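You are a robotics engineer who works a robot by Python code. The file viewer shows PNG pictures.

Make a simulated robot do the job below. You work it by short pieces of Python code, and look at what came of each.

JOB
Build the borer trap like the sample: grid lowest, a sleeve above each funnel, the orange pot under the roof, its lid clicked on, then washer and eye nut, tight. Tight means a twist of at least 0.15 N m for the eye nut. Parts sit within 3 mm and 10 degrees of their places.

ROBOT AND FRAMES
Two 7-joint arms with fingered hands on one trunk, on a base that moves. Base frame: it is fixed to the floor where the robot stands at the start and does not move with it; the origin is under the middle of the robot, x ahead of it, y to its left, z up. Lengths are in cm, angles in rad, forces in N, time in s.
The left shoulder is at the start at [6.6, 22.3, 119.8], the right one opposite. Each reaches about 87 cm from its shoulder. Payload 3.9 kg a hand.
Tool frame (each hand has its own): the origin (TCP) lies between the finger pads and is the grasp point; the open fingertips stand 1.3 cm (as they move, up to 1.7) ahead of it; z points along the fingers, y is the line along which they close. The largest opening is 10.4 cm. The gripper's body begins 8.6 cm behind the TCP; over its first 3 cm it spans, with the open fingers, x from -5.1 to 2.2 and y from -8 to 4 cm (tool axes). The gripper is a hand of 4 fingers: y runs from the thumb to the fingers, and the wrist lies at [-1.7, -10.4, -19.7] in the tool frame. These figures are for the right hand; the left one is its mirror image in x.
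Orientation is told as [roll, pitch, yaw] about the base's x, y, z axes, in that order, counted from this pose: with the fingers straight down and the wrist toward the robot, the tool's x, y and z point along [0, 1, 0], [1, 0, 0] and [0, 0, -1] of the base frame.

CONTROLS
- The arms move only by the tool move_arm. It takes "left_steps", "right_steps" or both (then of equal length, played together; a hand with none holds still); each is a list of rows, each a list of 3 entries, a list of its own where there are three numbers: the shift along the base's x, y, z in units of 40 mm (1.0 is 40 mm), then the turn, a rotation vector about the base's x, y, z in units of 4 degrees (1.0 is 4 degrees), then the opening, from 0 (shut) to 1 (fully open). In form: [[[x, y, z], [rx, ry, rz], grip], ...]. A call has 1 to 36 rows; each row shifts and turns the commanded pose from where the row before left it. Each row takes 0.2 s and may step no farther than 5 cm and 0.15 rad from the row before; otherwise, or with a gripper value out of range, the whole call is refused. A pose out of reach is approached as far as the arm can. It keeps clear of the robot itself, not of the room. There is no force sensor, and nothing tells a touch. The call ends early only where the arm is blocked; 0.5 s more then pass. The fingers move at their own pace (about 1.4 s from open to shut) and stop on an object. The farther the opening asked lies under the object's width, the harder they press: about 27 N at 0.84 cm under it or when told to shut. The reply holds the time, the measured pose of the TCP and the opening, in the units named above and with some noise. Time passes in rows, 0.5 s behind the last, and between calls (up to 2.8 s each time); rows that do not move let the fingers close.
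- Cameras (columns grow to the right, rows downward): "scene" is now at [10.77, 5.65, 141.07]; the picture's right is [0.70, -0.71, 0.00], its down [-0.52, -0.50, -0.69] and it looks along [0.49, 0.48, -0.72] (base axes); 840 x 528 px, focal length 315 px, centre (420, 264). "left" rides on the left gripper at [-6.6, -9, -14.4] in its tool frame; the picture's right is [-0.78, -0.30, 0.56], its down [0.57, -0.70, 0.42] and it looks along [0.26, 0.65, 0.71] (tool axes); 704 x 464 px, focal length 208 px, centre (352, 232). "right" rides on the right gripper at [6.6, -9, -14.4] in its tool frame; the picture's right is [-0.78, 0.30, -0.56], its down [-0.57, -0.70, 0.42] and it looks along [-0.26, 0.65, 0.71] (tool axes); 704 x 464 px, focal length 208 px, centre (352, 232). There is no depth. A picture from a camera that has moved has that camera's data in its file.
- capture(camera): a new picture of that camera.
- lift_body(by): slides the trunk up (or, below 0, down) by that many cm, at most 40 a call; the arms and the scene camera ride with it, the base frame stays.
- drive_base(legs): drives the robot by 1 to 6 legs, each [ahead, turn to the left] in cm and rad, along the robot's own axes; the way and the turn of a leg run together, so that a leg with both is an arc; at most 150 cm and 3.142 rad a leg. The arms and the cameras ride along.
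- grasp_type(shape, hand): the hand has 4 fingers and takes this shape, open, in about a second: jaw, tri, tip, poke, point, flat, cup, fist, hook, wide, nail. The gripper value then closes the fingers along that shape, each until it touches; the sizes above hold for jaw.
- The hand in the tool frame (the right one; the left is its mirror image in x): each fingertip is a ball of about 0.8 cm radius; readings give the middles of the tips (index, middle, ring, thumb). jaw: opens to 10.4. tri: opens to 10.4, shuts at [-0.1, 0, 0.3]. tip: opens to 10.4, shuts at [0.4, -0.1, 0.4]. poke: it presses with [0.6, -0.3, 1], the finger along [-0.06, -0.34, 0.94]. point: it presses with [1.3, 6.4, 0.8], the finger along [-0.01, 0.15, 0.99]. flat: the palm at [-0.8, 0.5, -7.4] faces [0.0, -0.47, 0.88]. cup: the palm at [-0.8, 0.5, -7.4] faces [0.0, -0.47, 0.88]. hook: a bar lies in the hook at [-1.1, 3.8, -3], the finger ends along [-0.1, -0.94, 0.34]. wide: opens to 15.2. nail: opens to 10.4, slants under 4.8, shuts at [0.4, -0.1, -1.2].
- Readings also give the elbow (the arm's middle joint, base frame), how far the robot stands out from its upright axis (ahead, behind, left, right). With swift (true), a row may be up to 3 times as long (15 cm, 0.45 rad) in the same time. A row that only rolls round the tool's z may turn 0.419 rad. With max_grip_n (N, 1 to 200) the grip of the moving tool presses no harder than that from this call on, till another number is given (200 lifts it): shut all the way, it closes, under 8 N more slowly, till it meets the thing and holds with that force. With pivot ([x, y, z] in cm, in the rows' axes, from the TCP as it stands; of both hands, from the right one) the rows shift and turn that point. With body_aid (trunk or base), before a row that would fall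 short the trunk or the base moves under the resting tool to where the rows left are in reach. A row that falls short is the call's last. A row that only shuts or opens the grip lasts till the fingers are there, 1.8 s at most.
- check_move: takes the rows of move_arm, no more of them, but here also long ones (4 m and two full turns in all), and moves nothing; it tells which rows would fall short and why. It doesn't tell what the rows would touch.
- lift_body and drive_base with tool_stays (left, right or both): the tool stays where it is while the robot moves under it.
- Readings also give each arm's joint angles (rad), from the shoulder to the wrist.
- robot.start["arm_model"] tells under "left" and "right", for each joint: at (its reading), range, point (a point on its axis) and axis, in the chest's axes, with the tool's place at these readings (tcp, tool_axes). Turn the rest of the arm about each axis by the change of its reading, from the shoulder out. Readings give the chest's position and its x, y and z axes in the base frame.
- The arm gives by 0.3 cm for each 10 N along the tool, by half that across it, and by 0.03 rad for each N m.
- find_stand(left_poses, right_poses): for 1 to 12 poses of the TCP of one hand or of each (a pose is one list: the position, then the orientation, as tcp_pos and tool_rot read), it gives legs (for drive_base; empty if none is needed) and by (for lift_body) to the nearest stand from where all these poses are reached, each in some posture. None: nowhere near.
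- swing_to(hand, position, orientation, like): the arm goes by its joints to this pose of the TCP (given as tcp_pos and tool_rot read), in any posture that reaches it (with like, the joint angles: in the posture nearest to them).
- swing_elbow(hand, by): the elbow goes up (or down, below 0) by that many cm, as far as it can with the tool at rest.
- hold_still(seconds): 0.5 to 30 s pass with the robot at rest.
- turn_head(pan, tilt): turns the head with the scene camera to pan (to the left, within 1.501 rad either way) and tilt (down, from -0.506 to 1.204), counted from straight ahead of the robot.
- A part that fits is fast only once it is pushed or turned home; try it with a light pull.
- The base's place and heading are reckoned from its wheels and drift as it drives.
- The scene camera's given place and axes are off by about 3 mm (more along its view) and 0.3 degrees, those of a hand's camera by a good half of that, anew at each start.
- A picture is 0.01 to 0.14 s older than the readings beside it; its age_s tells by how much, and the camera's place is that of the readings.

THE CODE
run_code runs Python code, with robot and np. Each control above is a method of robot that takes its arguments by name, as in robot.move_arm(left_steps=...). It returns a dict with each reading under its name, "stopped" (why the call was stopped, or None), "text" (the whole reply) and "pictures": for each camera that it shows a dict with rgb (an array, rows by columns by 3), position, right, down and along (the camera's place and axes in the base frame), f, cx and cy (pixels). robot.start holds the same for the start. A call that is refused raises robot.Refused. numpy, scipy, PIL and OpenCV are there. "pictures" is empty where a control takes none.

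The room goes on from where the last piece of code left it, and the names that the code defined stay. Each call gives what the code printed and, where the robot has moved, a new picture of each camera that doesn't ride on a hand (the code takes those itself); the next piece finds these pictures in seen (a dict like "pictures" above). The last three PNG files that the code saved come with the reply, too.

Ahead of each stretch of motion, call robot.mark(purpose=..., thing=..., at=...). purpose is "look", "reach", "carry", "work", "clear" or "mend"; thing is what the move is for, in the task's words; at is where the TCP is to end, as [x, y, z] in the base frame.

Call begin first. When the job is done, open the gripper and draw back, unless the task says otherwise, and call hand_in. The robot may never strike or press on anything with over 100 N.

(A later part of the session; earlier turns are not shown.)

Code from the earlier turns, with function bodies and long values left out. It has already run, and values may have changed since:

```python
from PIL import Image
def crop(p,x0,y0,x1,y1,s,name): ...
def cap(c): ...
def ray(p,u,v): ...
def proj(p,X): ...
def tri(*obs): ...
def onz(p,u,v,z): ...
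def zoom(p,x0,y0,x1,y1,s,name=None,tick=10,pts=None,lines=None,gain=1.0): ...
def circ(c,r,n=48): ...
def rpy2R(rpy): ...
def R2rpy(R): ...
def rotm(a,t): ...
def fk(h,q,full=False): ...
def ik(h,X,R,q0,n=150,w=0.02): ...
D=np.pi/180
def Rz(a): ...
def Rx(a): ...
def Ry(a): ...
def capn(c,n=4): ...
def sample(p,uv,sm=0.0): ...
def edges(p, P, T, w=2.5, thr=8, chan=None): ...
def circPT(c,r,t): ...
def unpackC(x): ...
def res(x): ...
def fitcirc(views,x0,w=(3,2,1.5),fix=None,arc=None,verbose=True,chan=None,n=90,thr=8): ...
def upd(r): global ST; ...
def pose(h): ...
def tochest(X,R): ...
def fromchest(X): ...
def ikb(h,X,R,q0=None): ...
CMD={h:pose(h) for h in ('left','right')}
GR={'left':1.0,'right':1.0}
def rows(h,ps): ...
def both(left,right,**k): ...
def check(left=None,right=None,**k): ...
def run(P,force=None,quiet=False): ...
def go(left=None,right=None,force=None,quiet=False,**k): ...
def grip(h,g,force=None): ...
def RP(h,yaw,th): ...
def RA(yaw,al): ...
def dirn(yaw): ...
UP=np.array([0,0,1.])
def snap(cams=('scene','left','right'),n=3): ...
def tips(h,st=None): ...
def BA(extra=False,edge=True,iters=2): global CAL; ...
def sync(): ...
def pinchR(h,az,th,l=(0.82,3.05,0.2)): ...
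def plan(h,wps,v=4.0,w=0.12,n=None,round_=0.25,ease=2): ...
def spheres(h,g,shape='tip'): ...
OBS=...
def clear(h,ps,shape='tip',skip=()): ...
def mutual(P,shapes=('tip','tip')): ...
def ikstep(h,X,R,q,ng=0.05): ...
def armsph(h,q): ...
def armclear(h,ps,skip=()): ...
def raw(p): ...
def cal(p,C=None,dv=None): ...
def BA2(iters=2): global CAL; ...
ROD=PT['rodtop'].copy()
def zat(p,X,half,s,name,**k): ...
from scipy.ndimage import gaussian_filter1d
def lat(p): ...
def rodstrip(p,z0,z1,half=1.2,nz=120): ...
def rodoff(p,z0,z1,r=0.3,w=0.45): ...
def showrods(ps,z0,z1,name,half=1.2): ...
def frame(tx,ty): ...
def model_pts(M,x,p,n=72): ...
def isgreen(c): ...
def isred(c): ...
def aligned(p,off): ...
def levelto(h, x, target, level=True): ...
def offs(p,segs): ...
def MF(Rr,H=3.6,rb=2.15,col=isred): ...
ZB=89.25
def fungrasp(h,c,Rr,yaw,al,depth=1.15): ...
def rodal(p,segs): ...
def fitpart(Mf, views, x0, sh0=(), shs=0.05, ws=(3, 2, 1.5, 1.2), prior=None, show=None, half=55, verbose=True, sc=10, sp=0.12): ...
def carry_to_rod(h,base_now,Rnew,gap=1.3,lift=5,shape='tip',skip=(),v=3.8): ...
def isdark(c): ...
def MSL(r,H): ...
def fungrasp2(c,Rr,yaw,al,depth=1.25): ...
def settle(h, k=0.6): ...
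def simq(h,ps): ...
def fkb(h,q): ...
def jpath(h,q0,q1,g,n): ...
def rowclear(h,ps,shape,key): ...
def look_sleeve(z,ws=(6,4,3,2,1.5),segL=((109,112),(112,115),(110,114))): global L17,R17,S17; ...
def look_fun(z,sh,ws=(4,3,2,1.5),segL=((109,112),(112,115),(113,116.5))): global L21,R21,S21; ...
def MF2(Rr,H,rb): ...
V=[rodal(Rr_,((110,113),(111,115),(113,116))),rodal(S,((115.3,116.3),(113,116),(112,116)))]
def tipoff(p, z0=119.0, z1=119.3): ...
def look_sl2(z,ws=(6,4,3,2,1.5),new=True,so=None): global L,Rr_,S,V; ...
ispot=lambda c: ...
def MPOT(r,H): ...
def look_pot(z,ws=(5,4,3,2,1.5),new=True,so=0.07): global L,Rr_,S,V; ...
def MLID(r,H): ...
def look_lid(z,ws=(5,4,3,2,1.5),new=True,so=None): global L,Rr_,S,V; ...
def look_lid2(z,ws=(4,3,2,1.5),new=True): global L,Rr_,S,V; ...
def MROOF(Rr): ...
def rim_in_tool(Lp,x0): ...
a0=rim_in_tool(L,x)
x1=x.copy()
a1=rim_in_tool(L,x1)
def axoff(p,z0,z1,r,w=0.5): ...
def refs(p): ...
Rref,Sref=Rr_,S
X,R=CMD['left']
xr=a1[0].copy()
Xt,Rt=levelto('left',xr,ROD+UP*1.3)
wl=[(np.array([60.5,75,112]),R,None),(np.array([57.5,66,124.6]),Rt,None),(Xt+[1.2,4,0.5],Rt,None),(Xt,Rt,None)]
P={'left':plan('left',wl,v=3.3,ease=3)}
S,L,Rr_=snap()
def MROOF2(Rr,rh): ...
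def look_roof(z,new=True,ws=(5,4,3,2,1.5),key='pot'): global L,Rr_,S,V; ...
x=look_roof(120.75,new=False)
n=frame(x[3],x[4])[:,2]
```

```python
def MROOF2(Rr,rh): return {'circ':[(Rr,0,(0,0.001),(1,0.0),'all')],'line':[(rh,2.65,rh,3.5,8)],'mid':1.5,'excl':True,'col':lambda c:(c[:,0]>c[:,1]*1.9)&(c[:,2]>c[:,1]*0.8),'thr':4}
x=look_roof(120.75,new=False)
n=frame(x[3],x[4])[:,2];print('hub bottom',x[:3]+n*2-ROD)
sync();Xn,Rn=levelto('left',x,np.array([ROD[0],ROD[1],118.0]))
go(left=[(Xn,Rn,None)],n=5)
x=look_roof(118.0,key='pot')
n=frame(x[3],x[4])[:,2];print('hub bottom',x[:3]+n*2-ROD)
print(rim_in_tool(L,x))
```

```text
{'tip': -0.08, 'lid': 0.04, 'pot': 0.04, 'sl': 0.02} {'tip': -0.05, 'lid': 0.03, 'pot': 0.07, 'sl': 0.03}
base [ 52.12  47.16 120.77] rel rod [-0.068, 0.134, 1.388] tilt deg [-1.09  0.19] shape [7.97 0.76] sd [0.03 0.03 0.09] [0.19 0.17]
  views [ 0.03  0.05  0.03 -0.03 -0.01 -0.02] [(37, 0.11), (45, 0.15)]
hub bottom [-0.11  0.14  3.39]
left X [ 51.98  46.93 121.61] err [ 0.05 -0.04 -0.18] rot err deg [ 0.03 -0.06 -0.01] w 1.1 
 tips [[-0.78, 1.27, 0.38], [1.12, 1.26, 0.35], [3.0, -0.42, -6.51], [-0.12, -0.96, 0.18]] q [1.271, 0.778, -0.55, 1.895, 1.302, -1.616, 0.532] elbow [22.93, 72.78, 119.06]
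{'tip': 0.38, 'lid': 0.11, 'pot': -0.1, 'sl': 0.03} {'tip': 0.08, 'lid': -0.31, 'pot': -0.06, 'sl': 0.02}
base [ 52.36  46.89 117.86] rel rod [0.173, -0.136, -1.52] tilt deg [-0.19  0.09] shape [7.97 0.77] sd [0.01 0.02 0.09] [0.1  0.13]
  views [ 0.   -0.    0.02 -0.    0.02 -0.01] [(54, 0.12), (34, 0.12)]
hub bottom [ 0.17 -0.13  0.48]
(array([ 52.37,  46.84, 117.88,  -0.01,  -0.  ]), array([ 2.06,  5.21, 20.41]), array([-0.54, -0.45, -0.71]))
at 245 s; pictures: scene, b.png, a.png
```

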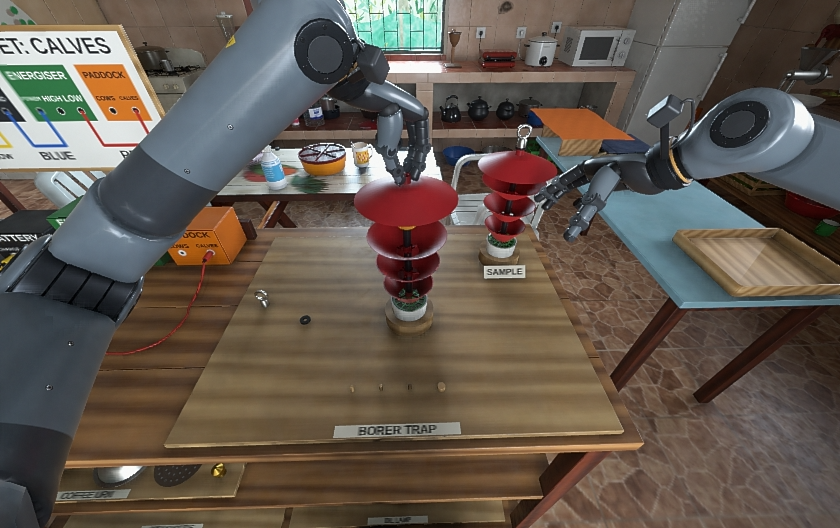

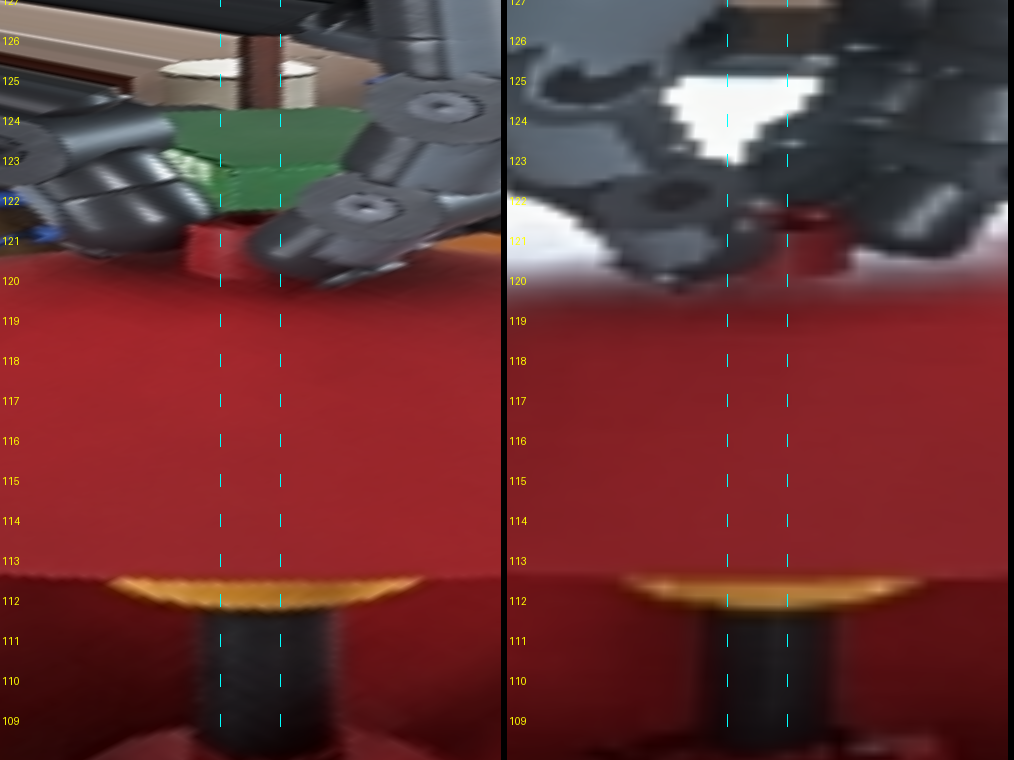

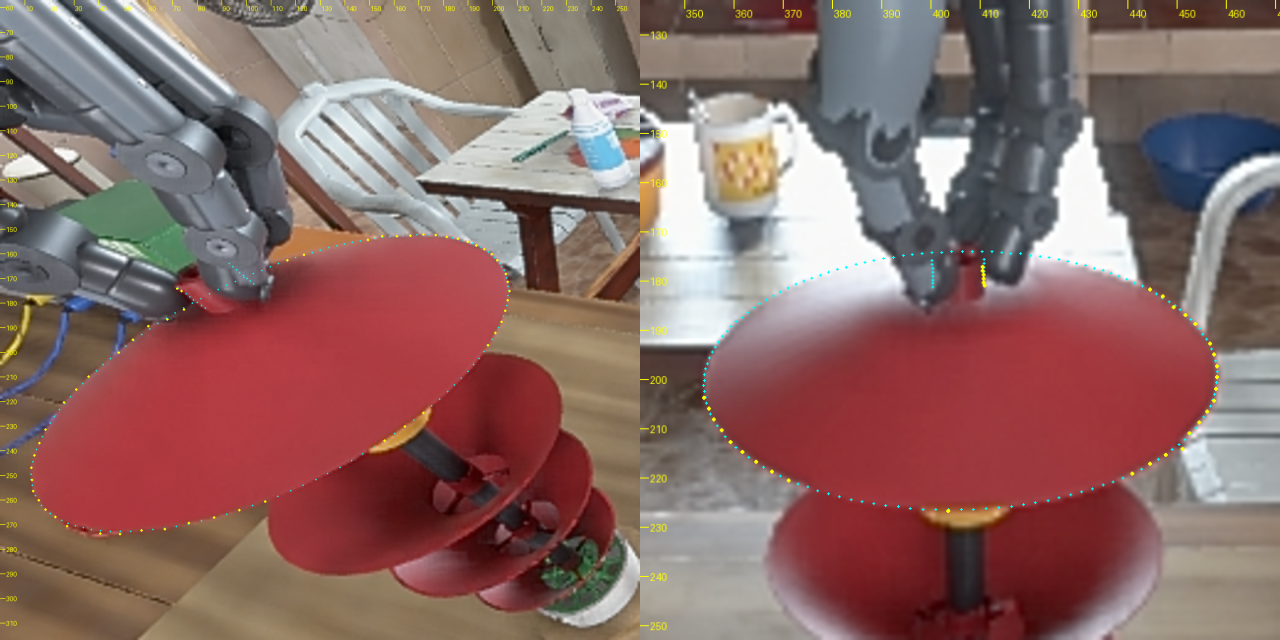

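```python
def look_roof(z,new=True,ws=(5,4,3,2,1.5),zs=(109.2,111.3)):
    global S,L,Rr_,V
    if new: S,L,Rr_=snap()
    a,b=axoff(Rr_,*zs,0.66),axoff(S,*zs,0.66);print(a,b)
    V=[aligned(Rr_,a+0.045),aligned(S,b+0.03)]
    showrods(V,106,125,'b.png',half=2.5)
    x=fitpart(MROOF2,V,[*ROD[:2],z,0,0],(7.96,0.77),shs=np.array([0.03,0.03]),ws=ws,show='a.png',half=(130,65))
    n=frame(x[3],x[4])[:,2];print('hub bottom',x[:3]+n*2-ROD);return x
x=look_roof(117.9,new=False)
off=(x[:3]-ROD)*[1,1,0]
if np.linalg.norm(off)<0.12:
    sync();X,R=CMD['left']
    go(left=[(X-off-UP*0.1,R,None),(X-off-UP*1.3,R,None)],v=0.35,ease=1)
    x=look_roof(116.6,zs=(108.8,110.3))
    print(rim_in_tool(L,x))
    zoom(L,330,250,380,300,16,'c.png',gain=1.4)
```

```text
0.03 0.02
base [ 52.21  46.97 117.88] rel rod [0.023, -0.058, -1.504] tilt deg [-0.18  0.05] shape [7.96 0.77] sd [0.01 0.02 0.09] [0.1  0.13]
  views [ 0.03  0.05  0.03 -0.03 -0.02 -0.03] [(52, 0.14), (34, 0.11)]
hub bottom [ 0.02 -0.06  0.5 ]
left X [ 51.99  46.88 120.54] err [ 0.03 -0.11  0.23] rot err deg [0. 0. 0.] w 1.1 
 tips [[-0.78, 1.27, 0.38], [1.12, 1.26, 0.35], [3.0, -0.42, -6.51], [-0.12, -0.96, 0.18]] q [1.243, 0.782, -0.557, 1.918, 1.286, -1.6, 0.536] elbow [22.66, 72.65, 118.76]
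0.04 0.01
base [ 52.15  46.93 116.72] rel rod [-0.036, -0.099, -2.663] tilt deg [-0.09  0.06] shape [7.96 0.76] sd [0.01 0.02 0.1 ] [0.11 0.15]
  views [ 0.03  0.05  0.03 -0.03 -0.03 -0.04] [(49, 0.09), (32, 0.13)]
hub bottom [-0.04 -0.1  -0.66]
(array([ 52.15,  47.02, 116.69,  -0.01,  -0.  ]), array([ 2.07,  5.22, 20.42]), array([-0.53, -0.45, -0.71]))
at 246 s; pictures: scene, b.png, a.png, c.png
```

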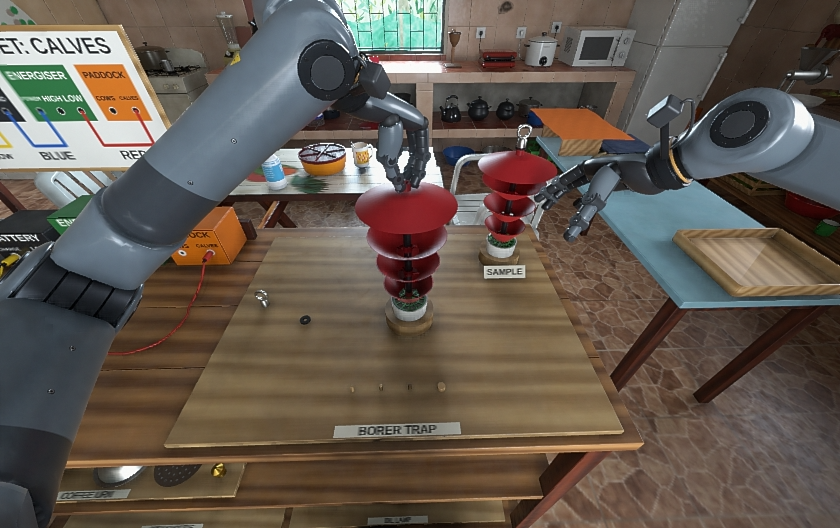

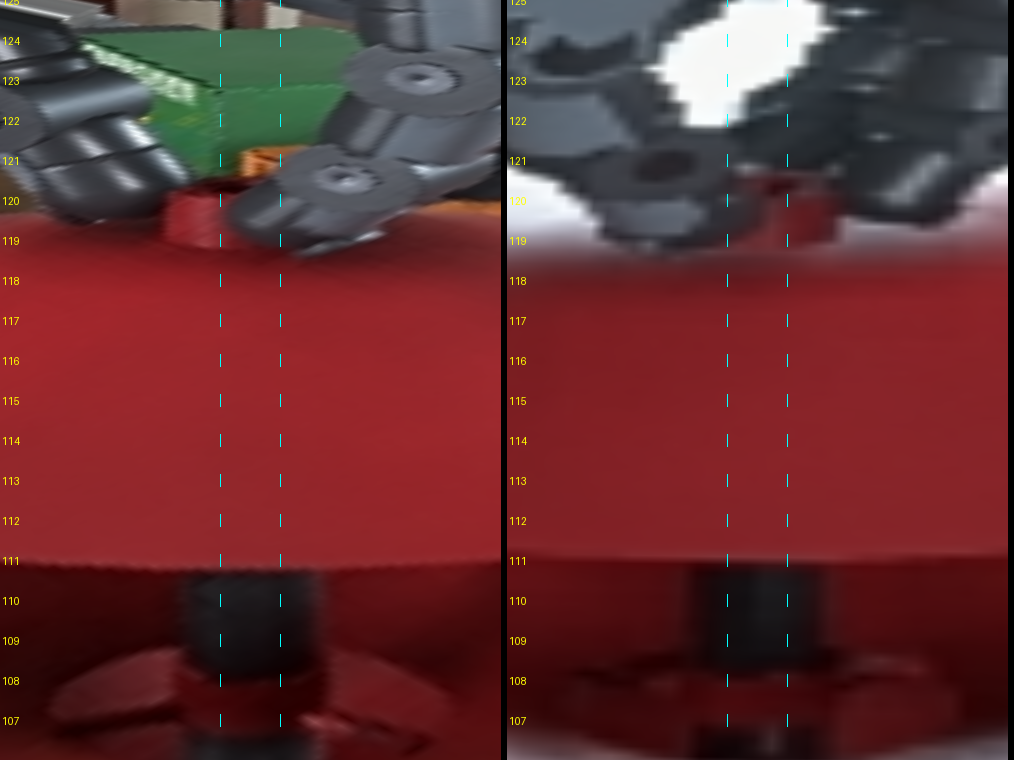

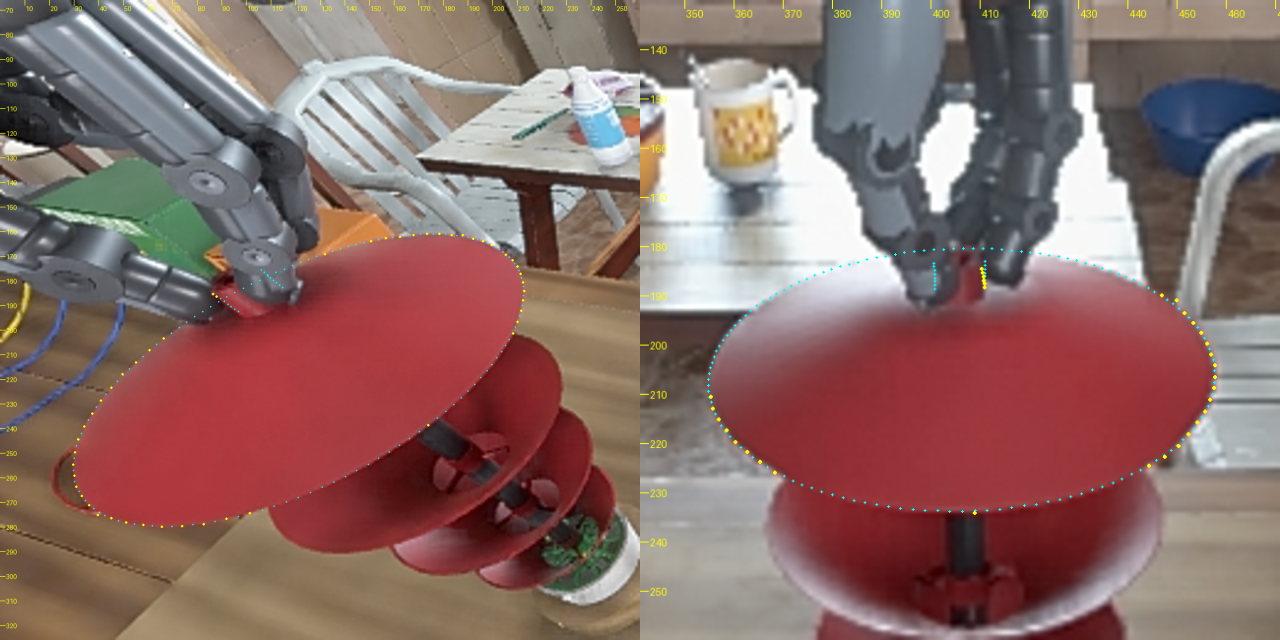

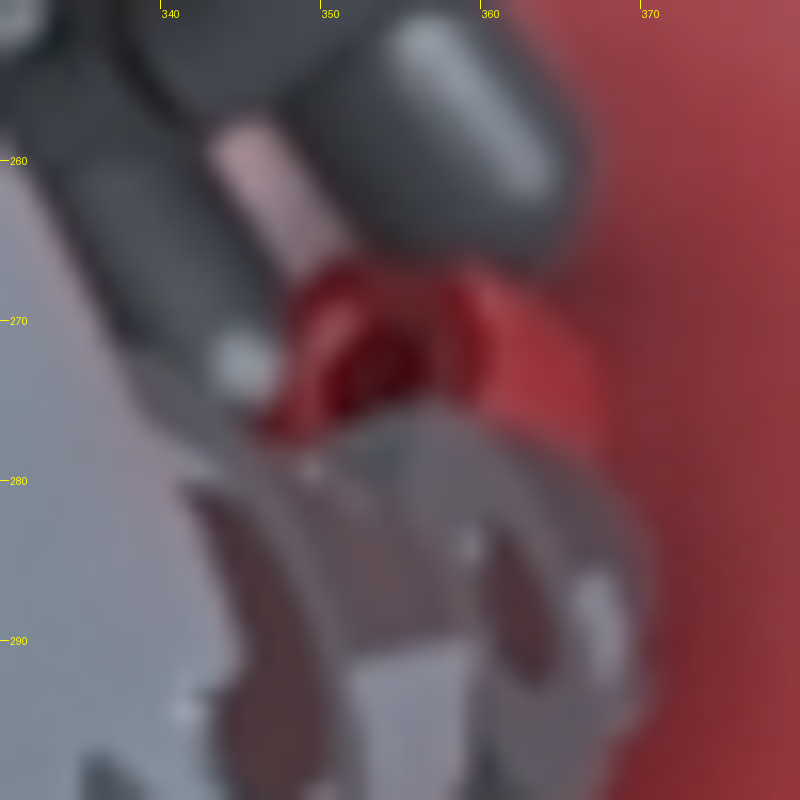

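```python
sync();X,R=CMD['left']
d=np.array([0.03,0.08,0])
go(left=[(X+d-UP*0.3,R,None),(X+d-UP*2.3,R,None)],v=0.45,ease=1)
S,L,Rr_=snap()
V=[aligned(Rr_,0.08),aligned(S,0.05)]
x=fitpart(MROOF2,V,[*ROD[:2],114.4,0,0],(7.96,0.77),shs=np.array([0.03,0.03]),ws=(5,4,3,2,1.5),show='a.png',half=(130,65))
print(rim_in_tool(L,x))
showrods(V,112,123,'b.png',half=2.5)
zoom(L,325,245,385,305,14,'c.png',gain=1.4)
```

```text
left X [ 51.94  46.92 118.24] err [-0.08 -0.04 -0.  ] rot err deg [0. 0. 0.] w 1.09 
 tips [[-0.78, 1.27, 0.38], [1.12, 1.26, 0.35], [3.0, -0.42, -6.51], [-0.12, -0.96, 0.18]] q [1.192, 0.787, -0.574, 1.95, 1.253, -1.567, 0.536] elbow [21.92, 72.99, 117.08]
base [ 52.21  46.96 114.4 ] rel rod [0.02, -0.074, -4.976] tilt deg [-0.   -0.01] shape [7.96 0.78] sd [0.01 0.02 0.1 ] [0.15 0.2 ]
  views [ 0.    0.05  0.03 -0.   -0.03 -0.03] [(43, 0.15), (34, 0.1)]
(array([ 52.24,  46.85, 114.39,  -0.01,   0.  ]), array([ 2.07,  5.23, 20.42]), array([-0.54, -0.45, -0.71]))
at 248 s; pictures: scene, a.png, b.png, c.png
```

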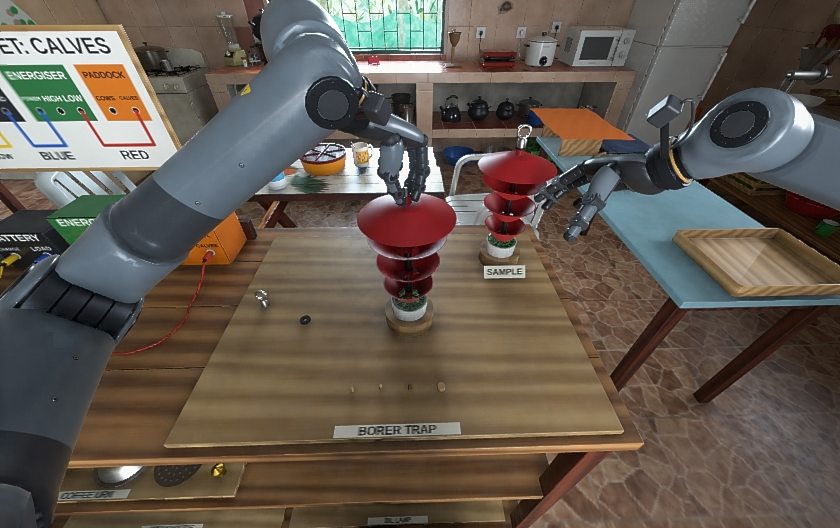

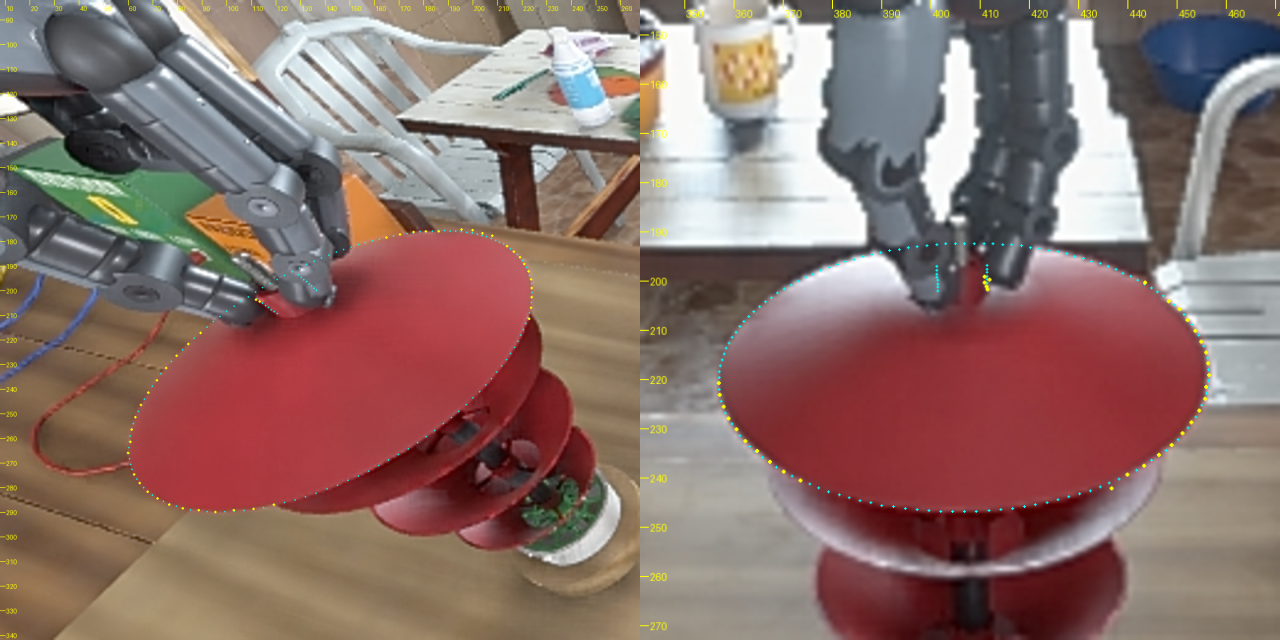

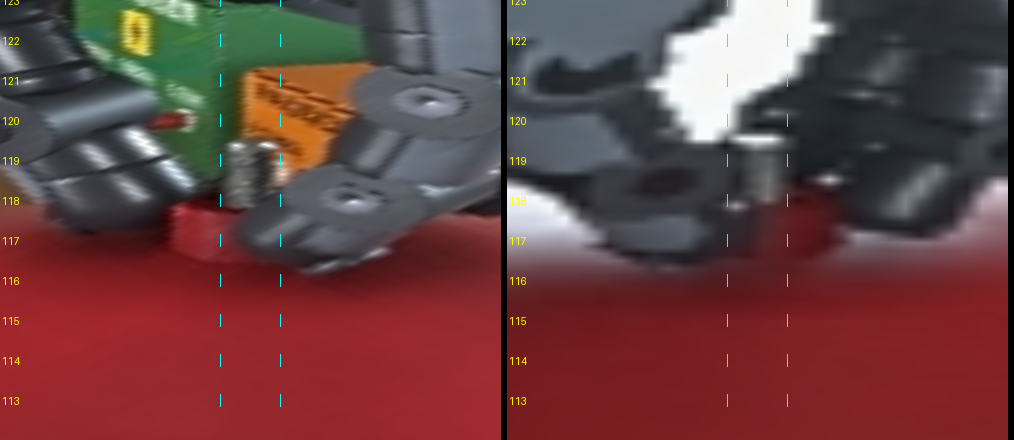

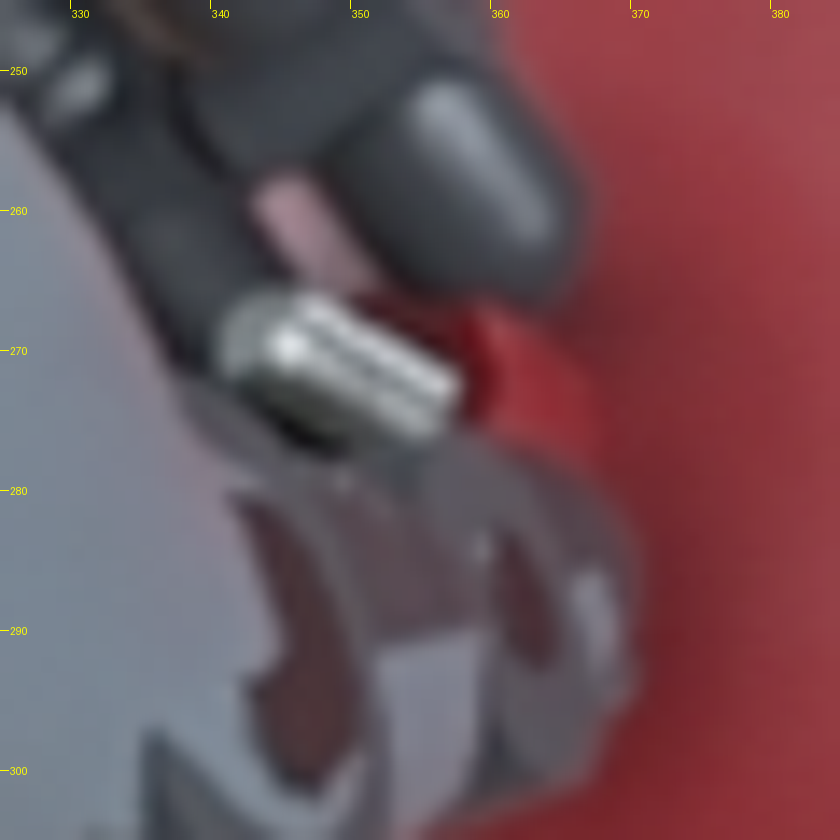

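```python
sync();X,R=CMD['left']
go(left=[(X-UP*0.15,R,None)],n=1,quiet=True)
robot.mark(purpose='clear',thing='roof',at=(X+UP*3.5).tolist())
grip('left',0.3)
OBS['roof']=(ROD[0],ROD[1],8,114,115.5);OBS['roof2']=(ROD[0],ROD[1],4,114,116.8);OBS['hub']=(ROD[0],ROD[1],0.8,114,118)
wa=np.array([45.36,68.0,89.5])
Rw=RA(-45,1.5)
sync();X,R=CMD['left']
Xb=wa+UP*9
wl=[(X+UP*3.8,R,None),(np.array([50,60,120]),Rw,None),(np.array([46.5,67,108]),Rw,None),(Xb,Rw,None)]
P=plan('left',wl,v=4)
clear('left',P,'tri');rowclear('left',P,'tri','roof');armclear('left',P);clear('left',[(Xb,Rw,1.0),(wa-UP*0.6,Rw,0.3)],'nail',('board',))
robot.mark(purpose='reach',thing='washer',at=wa.tolist())
r=run({'left':P})
if not r['stopped']:
    upd(robot.grasp_type(shape='nail',hand='left'));GR['left']=1.0
    sync();go(left=[(wa+UP*2.0+Rw@np.array([0.5,0.15,0]),Rw,0.3)],n=7,force=5)
    S,L,Rr_=snap();L_wa,S_wa=L,S
    zat(L,wa,50,9,'a.png',pts=[wa]+list(tips('left')),gain=1.3)
    showrods([Rr_,S],112,123,'b.png',half=2.5)
    Image.fromarray(L['rgb']).resize((1408,928),Image.BICUBIC).save('c.png')
```

```text
left X [ 51.98  46.85 118.03] err [ 0.04 -0.07 -0.06] rot err deg [0. 0. 0.] w 2.96 
 tips [[-0.9, 2.37, 0.45], [1.15, 2.29, 0.37], [3.0, -0.64, -5.45], [-0.05, -2.32, 0.22]] q [1.187, 0.787, -0.574, 1.953, 1.251, -1.564, 0.536] elbow [21.93, 73.19, 117.26]
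left clearance {'hub': (1.0, 0.0, 19.0), 'rod': (1.2, 0.0, 19.0), 'roof2': (1.3, 0.0, 19.0), 'pot': (1.9, 0.0, 19.0), 'roof': (2.6, 0.0, 19.0), 'sl3': (5.5, 0.0, 19.0)}
roof [ 2.6  4.7  4.4  3.9  3.5  4.1  5.   6.9  8.6  9.8 11.2 12. ]
left arm clearance {} q [ 0.38  1.18 -0.28  2.06  1.38 -1.15 -0.1 ] margin 0.41 elbow [  2.67  80.53 110.43]
left clearance {'nut': (4.8, 1.0, 11.0)}
left X [45.2  67.87 98.58] err [-0.16 -0.13  0.08] rot err deg [-0.19 -0.21 -0.44] w 2.88 
 tips [[-0.9, 2.37, 0.45], [1.15, 2.29, 0.37], [3.0, -0.64, -5.45], [-0.05, -2.32, 0.22]] q [0.353, 1.089, -0.213, 2.059, 1.325, -1.232, -0.12] elbow [2.9, 79.71, 108.14]
left X [45.87 68.49 91.32] err [ 0.13  0.13 -0.18] rot err deg [-0.12  0.02  0.13] w 3.08 
 tips [[-1.0, 2.09, -1.2], [1.11, -0.31, -4.74], [2.95, -0.68, -5.51], [-0.14, -2.36, -1.27]] q [0.295, 1.023, -0.309, 1.977, 1.223, -1.115, -0.192] elbow [2.57, 78.5, 105.53]
at 256 s; pictures: scene, a.png, b.png, c.png
```

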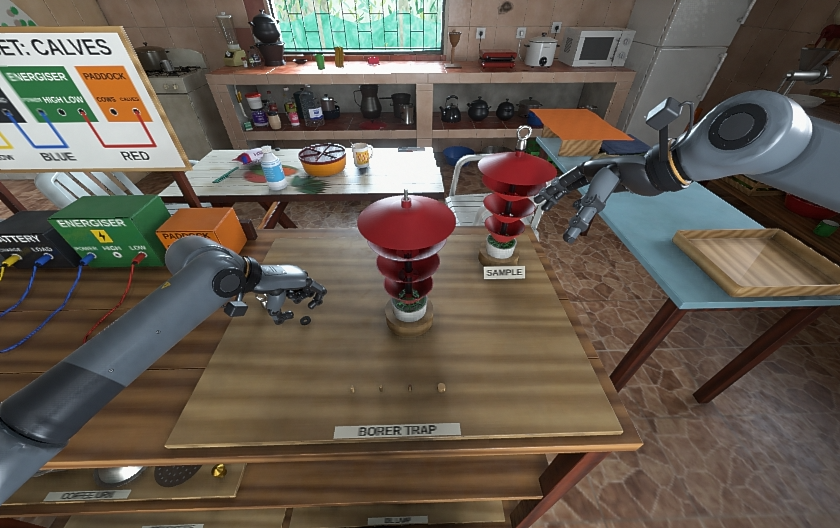

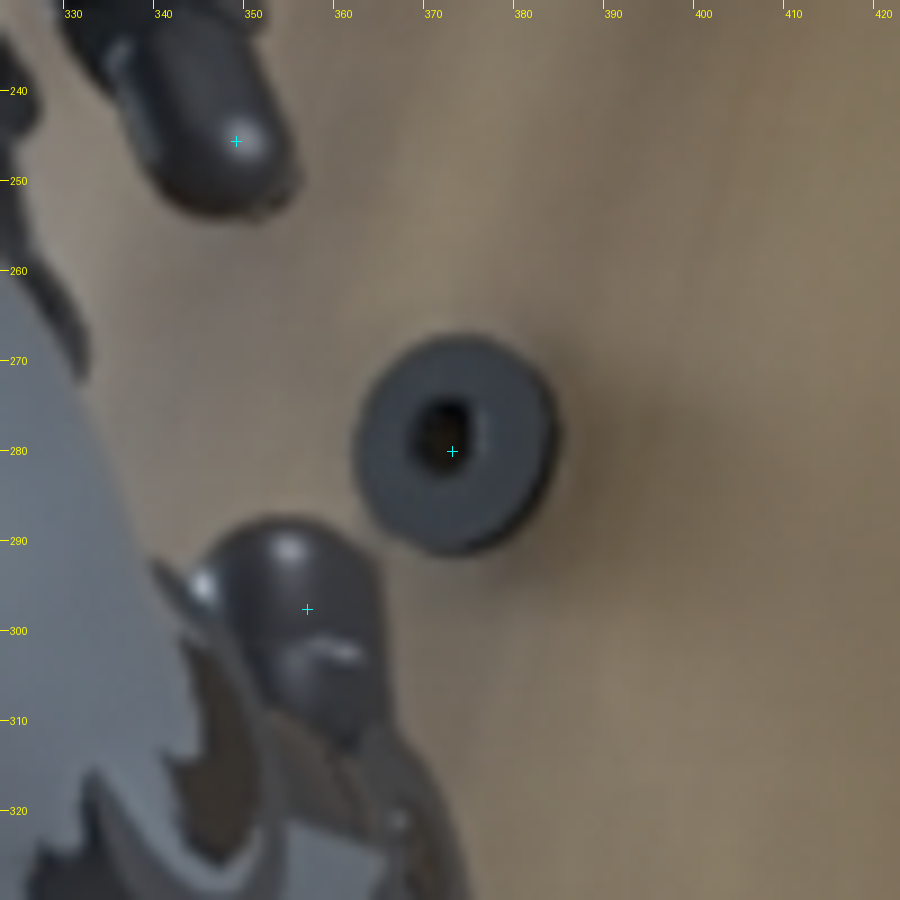

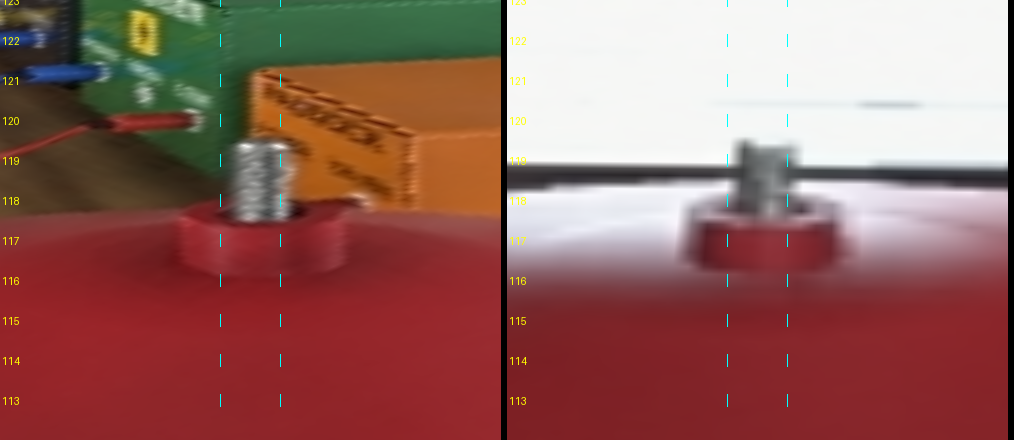

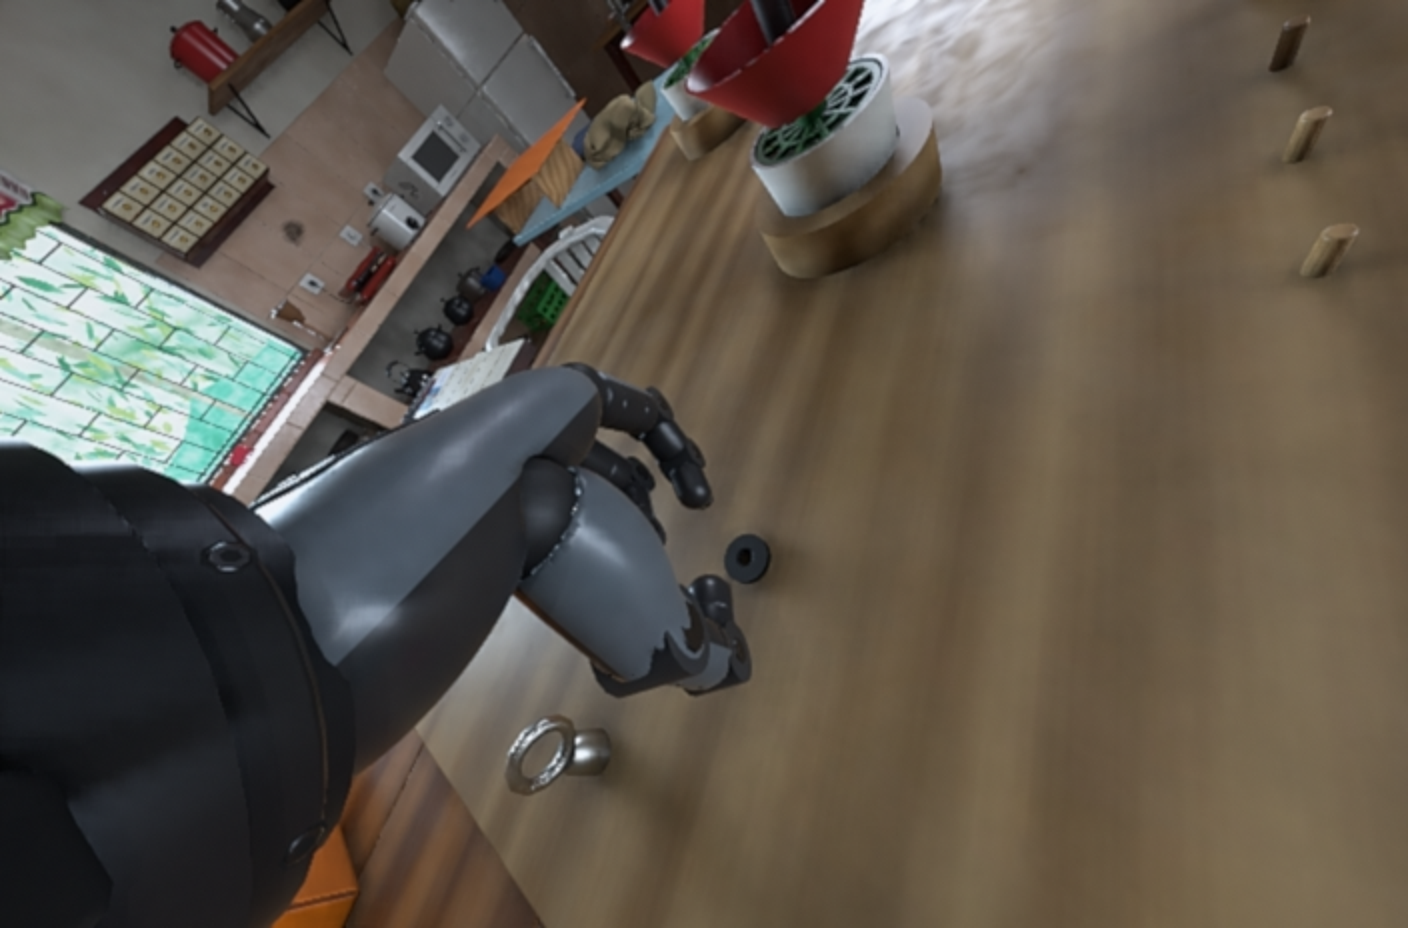

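```python
isblack=lambda c:(c.max(1)<75)&(c[:,0]<c[:,2]*1.15+4)
def MWA(r,H): return {'circ':[(r,0,(0,-1),(1,0),'sil'),(r,H,(0,1),(1,0),'sil')],'line':[],'mid':H/2,'excl':True,'col':isblack,'thr':4}
xw=fitpart(MWA,[L],[45.4,68.0,ZB,0,0],(1.08,0.3),shs=0.1,ws=(3,2,1.5),show='a.png',half=(22,),sp=0.01,prior=(np.array([45.4,68.0,ZB,0,0]),np.array([1,1,0.01,0.002,0.002])))
zoom(L,240,345,315,410,13,'b.png',gain=1.2,tick=5)
print(onz(L,372.4,278.6,ZB+0.3))
zat(Sref,[46.4,78.3,92],18,24,'c.png',gain=1.2,tick=5)
```

```text
base [45.44 67.92 89.25] rel rod [-6.755, 20.894, -30.129] tilt deg [-0. -0.] shape [1.09 0.33] sd [0.03 0.01 0.01] [0.11 0.11]
  views [-0. -0.  0.] [(35, 0.02)]
[45.49 67.92 89.55]
at 256 s; pictures: a.png, b.png, c.png
```

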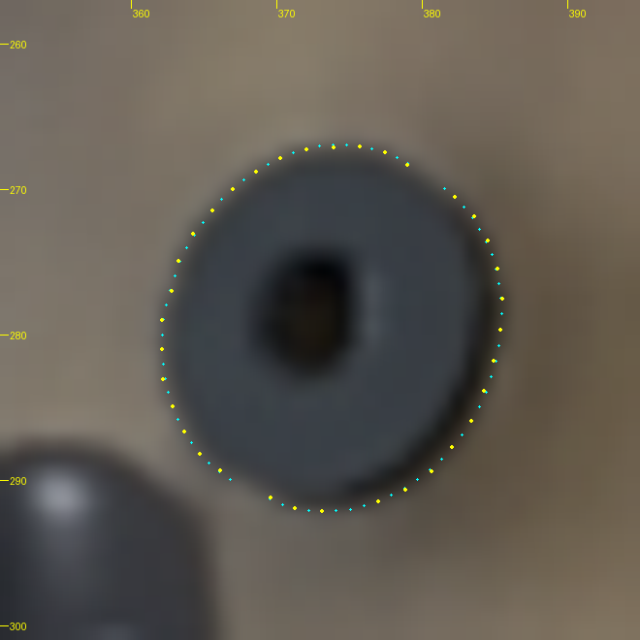

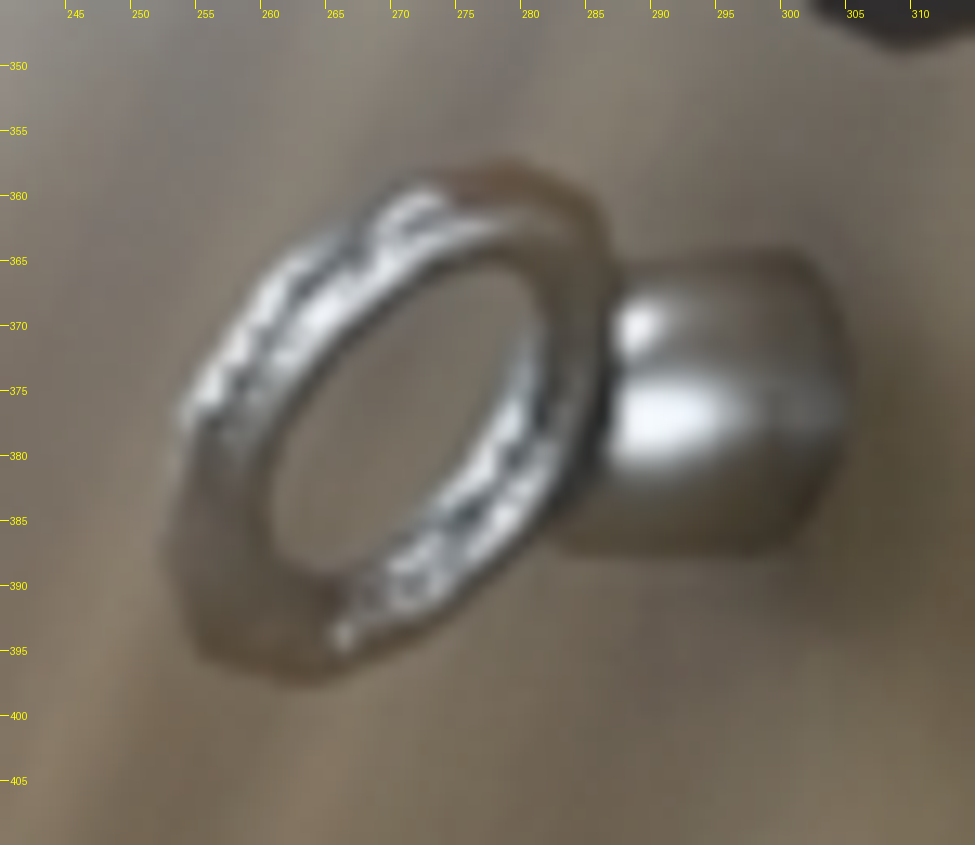

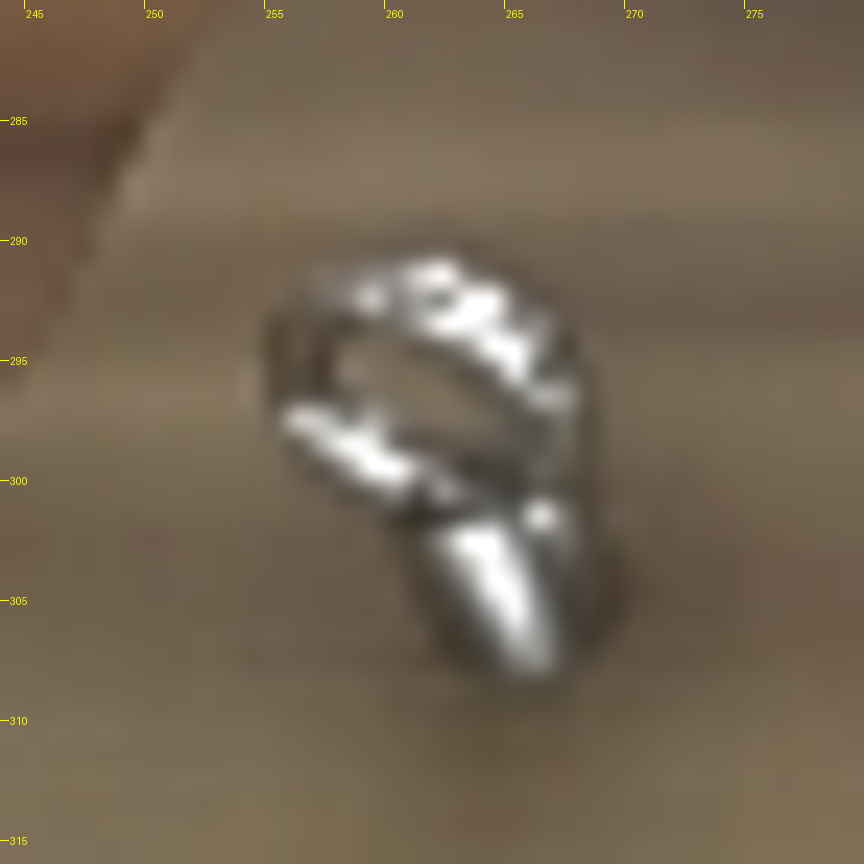

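```python
wa=np.array([45.46,67.92,ZB+0.3])
sync();X,R=CMD['left']
Xl=np.array([wa[0],wa[1],0])-R@np.array([-0.5,-0.15,-1.25]);Xl[2]=88.68
go(left=[(np.array([Xl[0],Xl[1],Xl[2]+1.2]),R,None),(Xl,R,None)],v=1.0)
print(tips('left'))
S,L,Rr_=snap()
t=tips('left')[[0,3]].copy();t2=t.copy();t2[:,2]=ZB+0.3
zat(L,wa,45,10,'a.png',pts=[wa]+list(t),lines=[t,t2],gain=1.3)
zat(S,wa,22,20,'b.png',pts=[wa]+list(t),gain=1.4)
```

```text
left X [46.04 68.41 88.77] err [0.17 0.15 0.09] rot err deg [0. 0. 0.] w 3.22 
 tips [[-0.9, 2.31, -1.22], [1.1, -0.28, -4.69], [2.99, -0.69, -5.43], [-0.11, -2.42, -1.43]] q [0.276, 0.997, -0.344, 1.95, 1.189, -1.073, -0.215] elbow [2.31, 77.95, 104.62]
[[47.58 66.5  90.05]
 [46.24 69.58 93.45]
 [46.8  71.43 94.17]
 [43.85 69.53 90.13]]
at 257 s; pictures: scene, a.png, b.png
```

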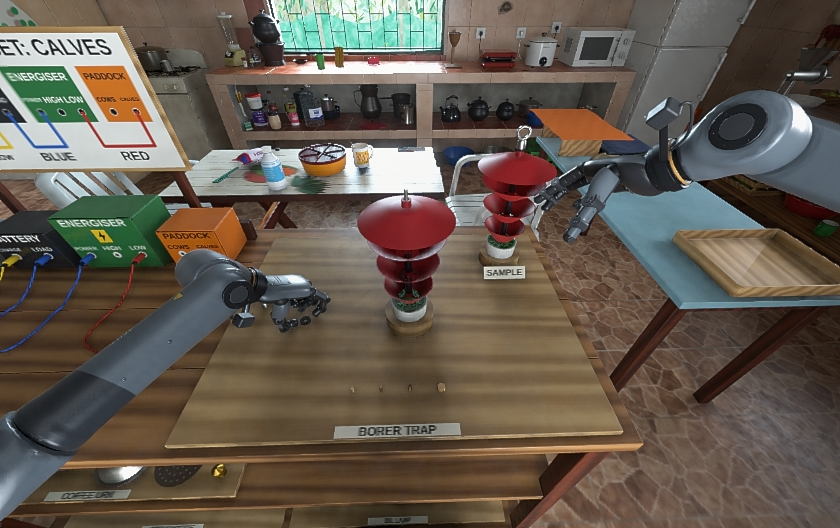

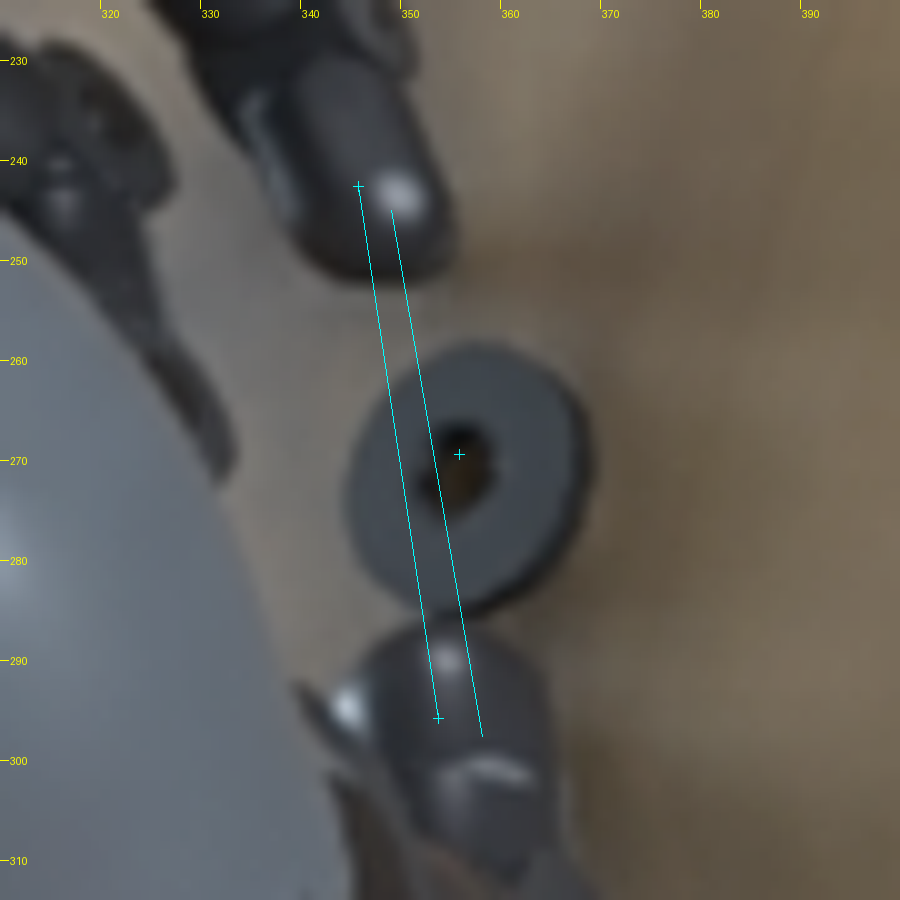

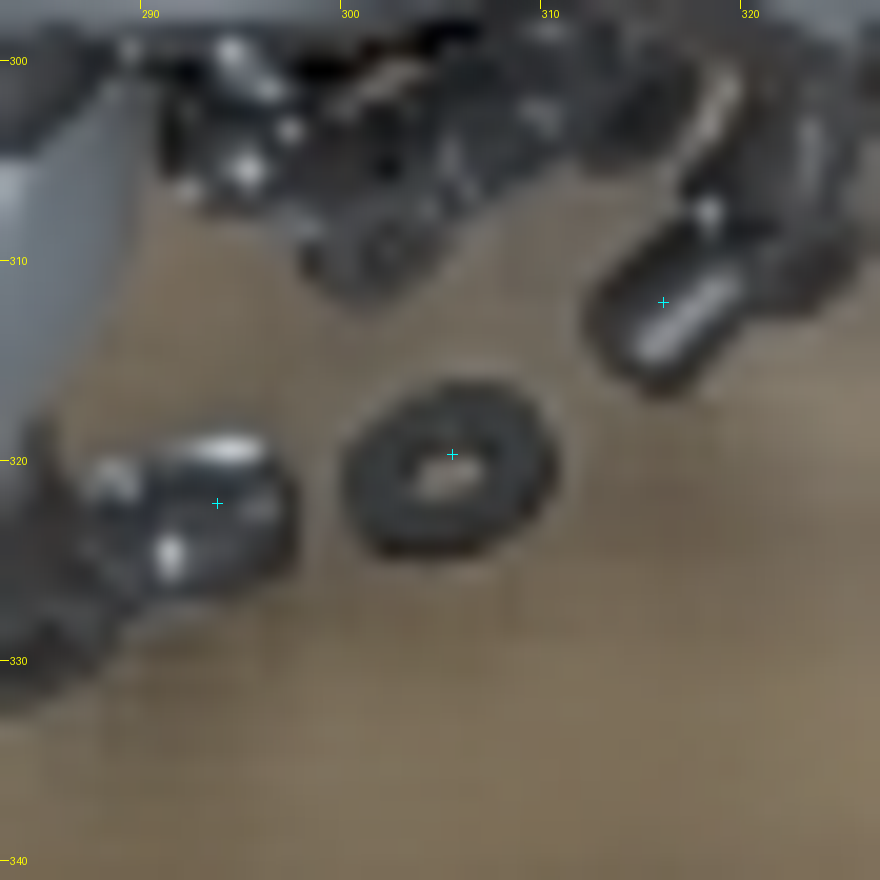

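```python
sync();X,R=CMD['left']
d=R@np.array([-0.18,-0.12,0]);d[2]=-0.05
run({'left':[(X+d,R,0.3)]})
grip('left',0.0,5)
print(tips('left'))
S,L,Rr_=snap()
zat(L,wa,35,13,'a.png',pts=[wa],gain=1.3)
sync();X,R=CMD['left']
robot.mark(purpose='carry',thing='washer',at=[52.6,47.3,119.0])
go(left=[(X+UP*2.4,R,None)],n=3,ease=0)
S,L,Rr_=snap()
zoom(L,320,235,390,305,13,'b.png',gain=1.3)
zat(S,wa+UP*2.4,22,20,'c.png',gain=1.4)
```

```text
left X [45.79 68.25 88.77] err [-0.06 -0.06  0.05] rot err deg [0. 0. 0.] w 3.2 
 tips [[-0.9, 2.31, -1.22], [1.1, -0.28, -4.69], [2.99, -0.69, -5.43], [0.03, -2.39, -1.35]] q [0.269, 0.998, -0.34, 1.958, 1.185, -1.073, -0.211] elbow [2.35, 77.84, 104.84]
left X [45.75 68.23 88.81] err [-0.1  -0.08  0.09] rot err deg [0. 0. 0.] w 1.59 
 tips [[-0.82, 1.28, -1.12], [1.1, -0.28, -4.69], [2.99, -0.69, -5.43], [0.02, -2.02, -1.31]] q [0.269, 1.0, -0.34, 1.958, 1.187, -1.073, -0.211] elbow [2.35, 77.84, 104.84]
[[46.43 66.9  89.97]
 [45.95 69.4  93.49]
 [46.51 71.25 94.21]
 [43.98 69.27 90.06]]
left X [45.72 68.24 91.09] err [-0.03  0.01 -0.12] rot err deg [0. 0. 0.] w 1.45 
 tips [[-0.82, 1.28, -1.12], [1.04, -0.31, -5.48], [2.94, -0.61, -6.18], [-0.08, -1.78, -1.28]] q [0.284, 1.023, -0.309, 1.988, 1.216, -1.11, -0.187] elbow [2.33, 78.55, 105.47]
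at 260 s; pictures: scene, a.png, b.png, c.png
```

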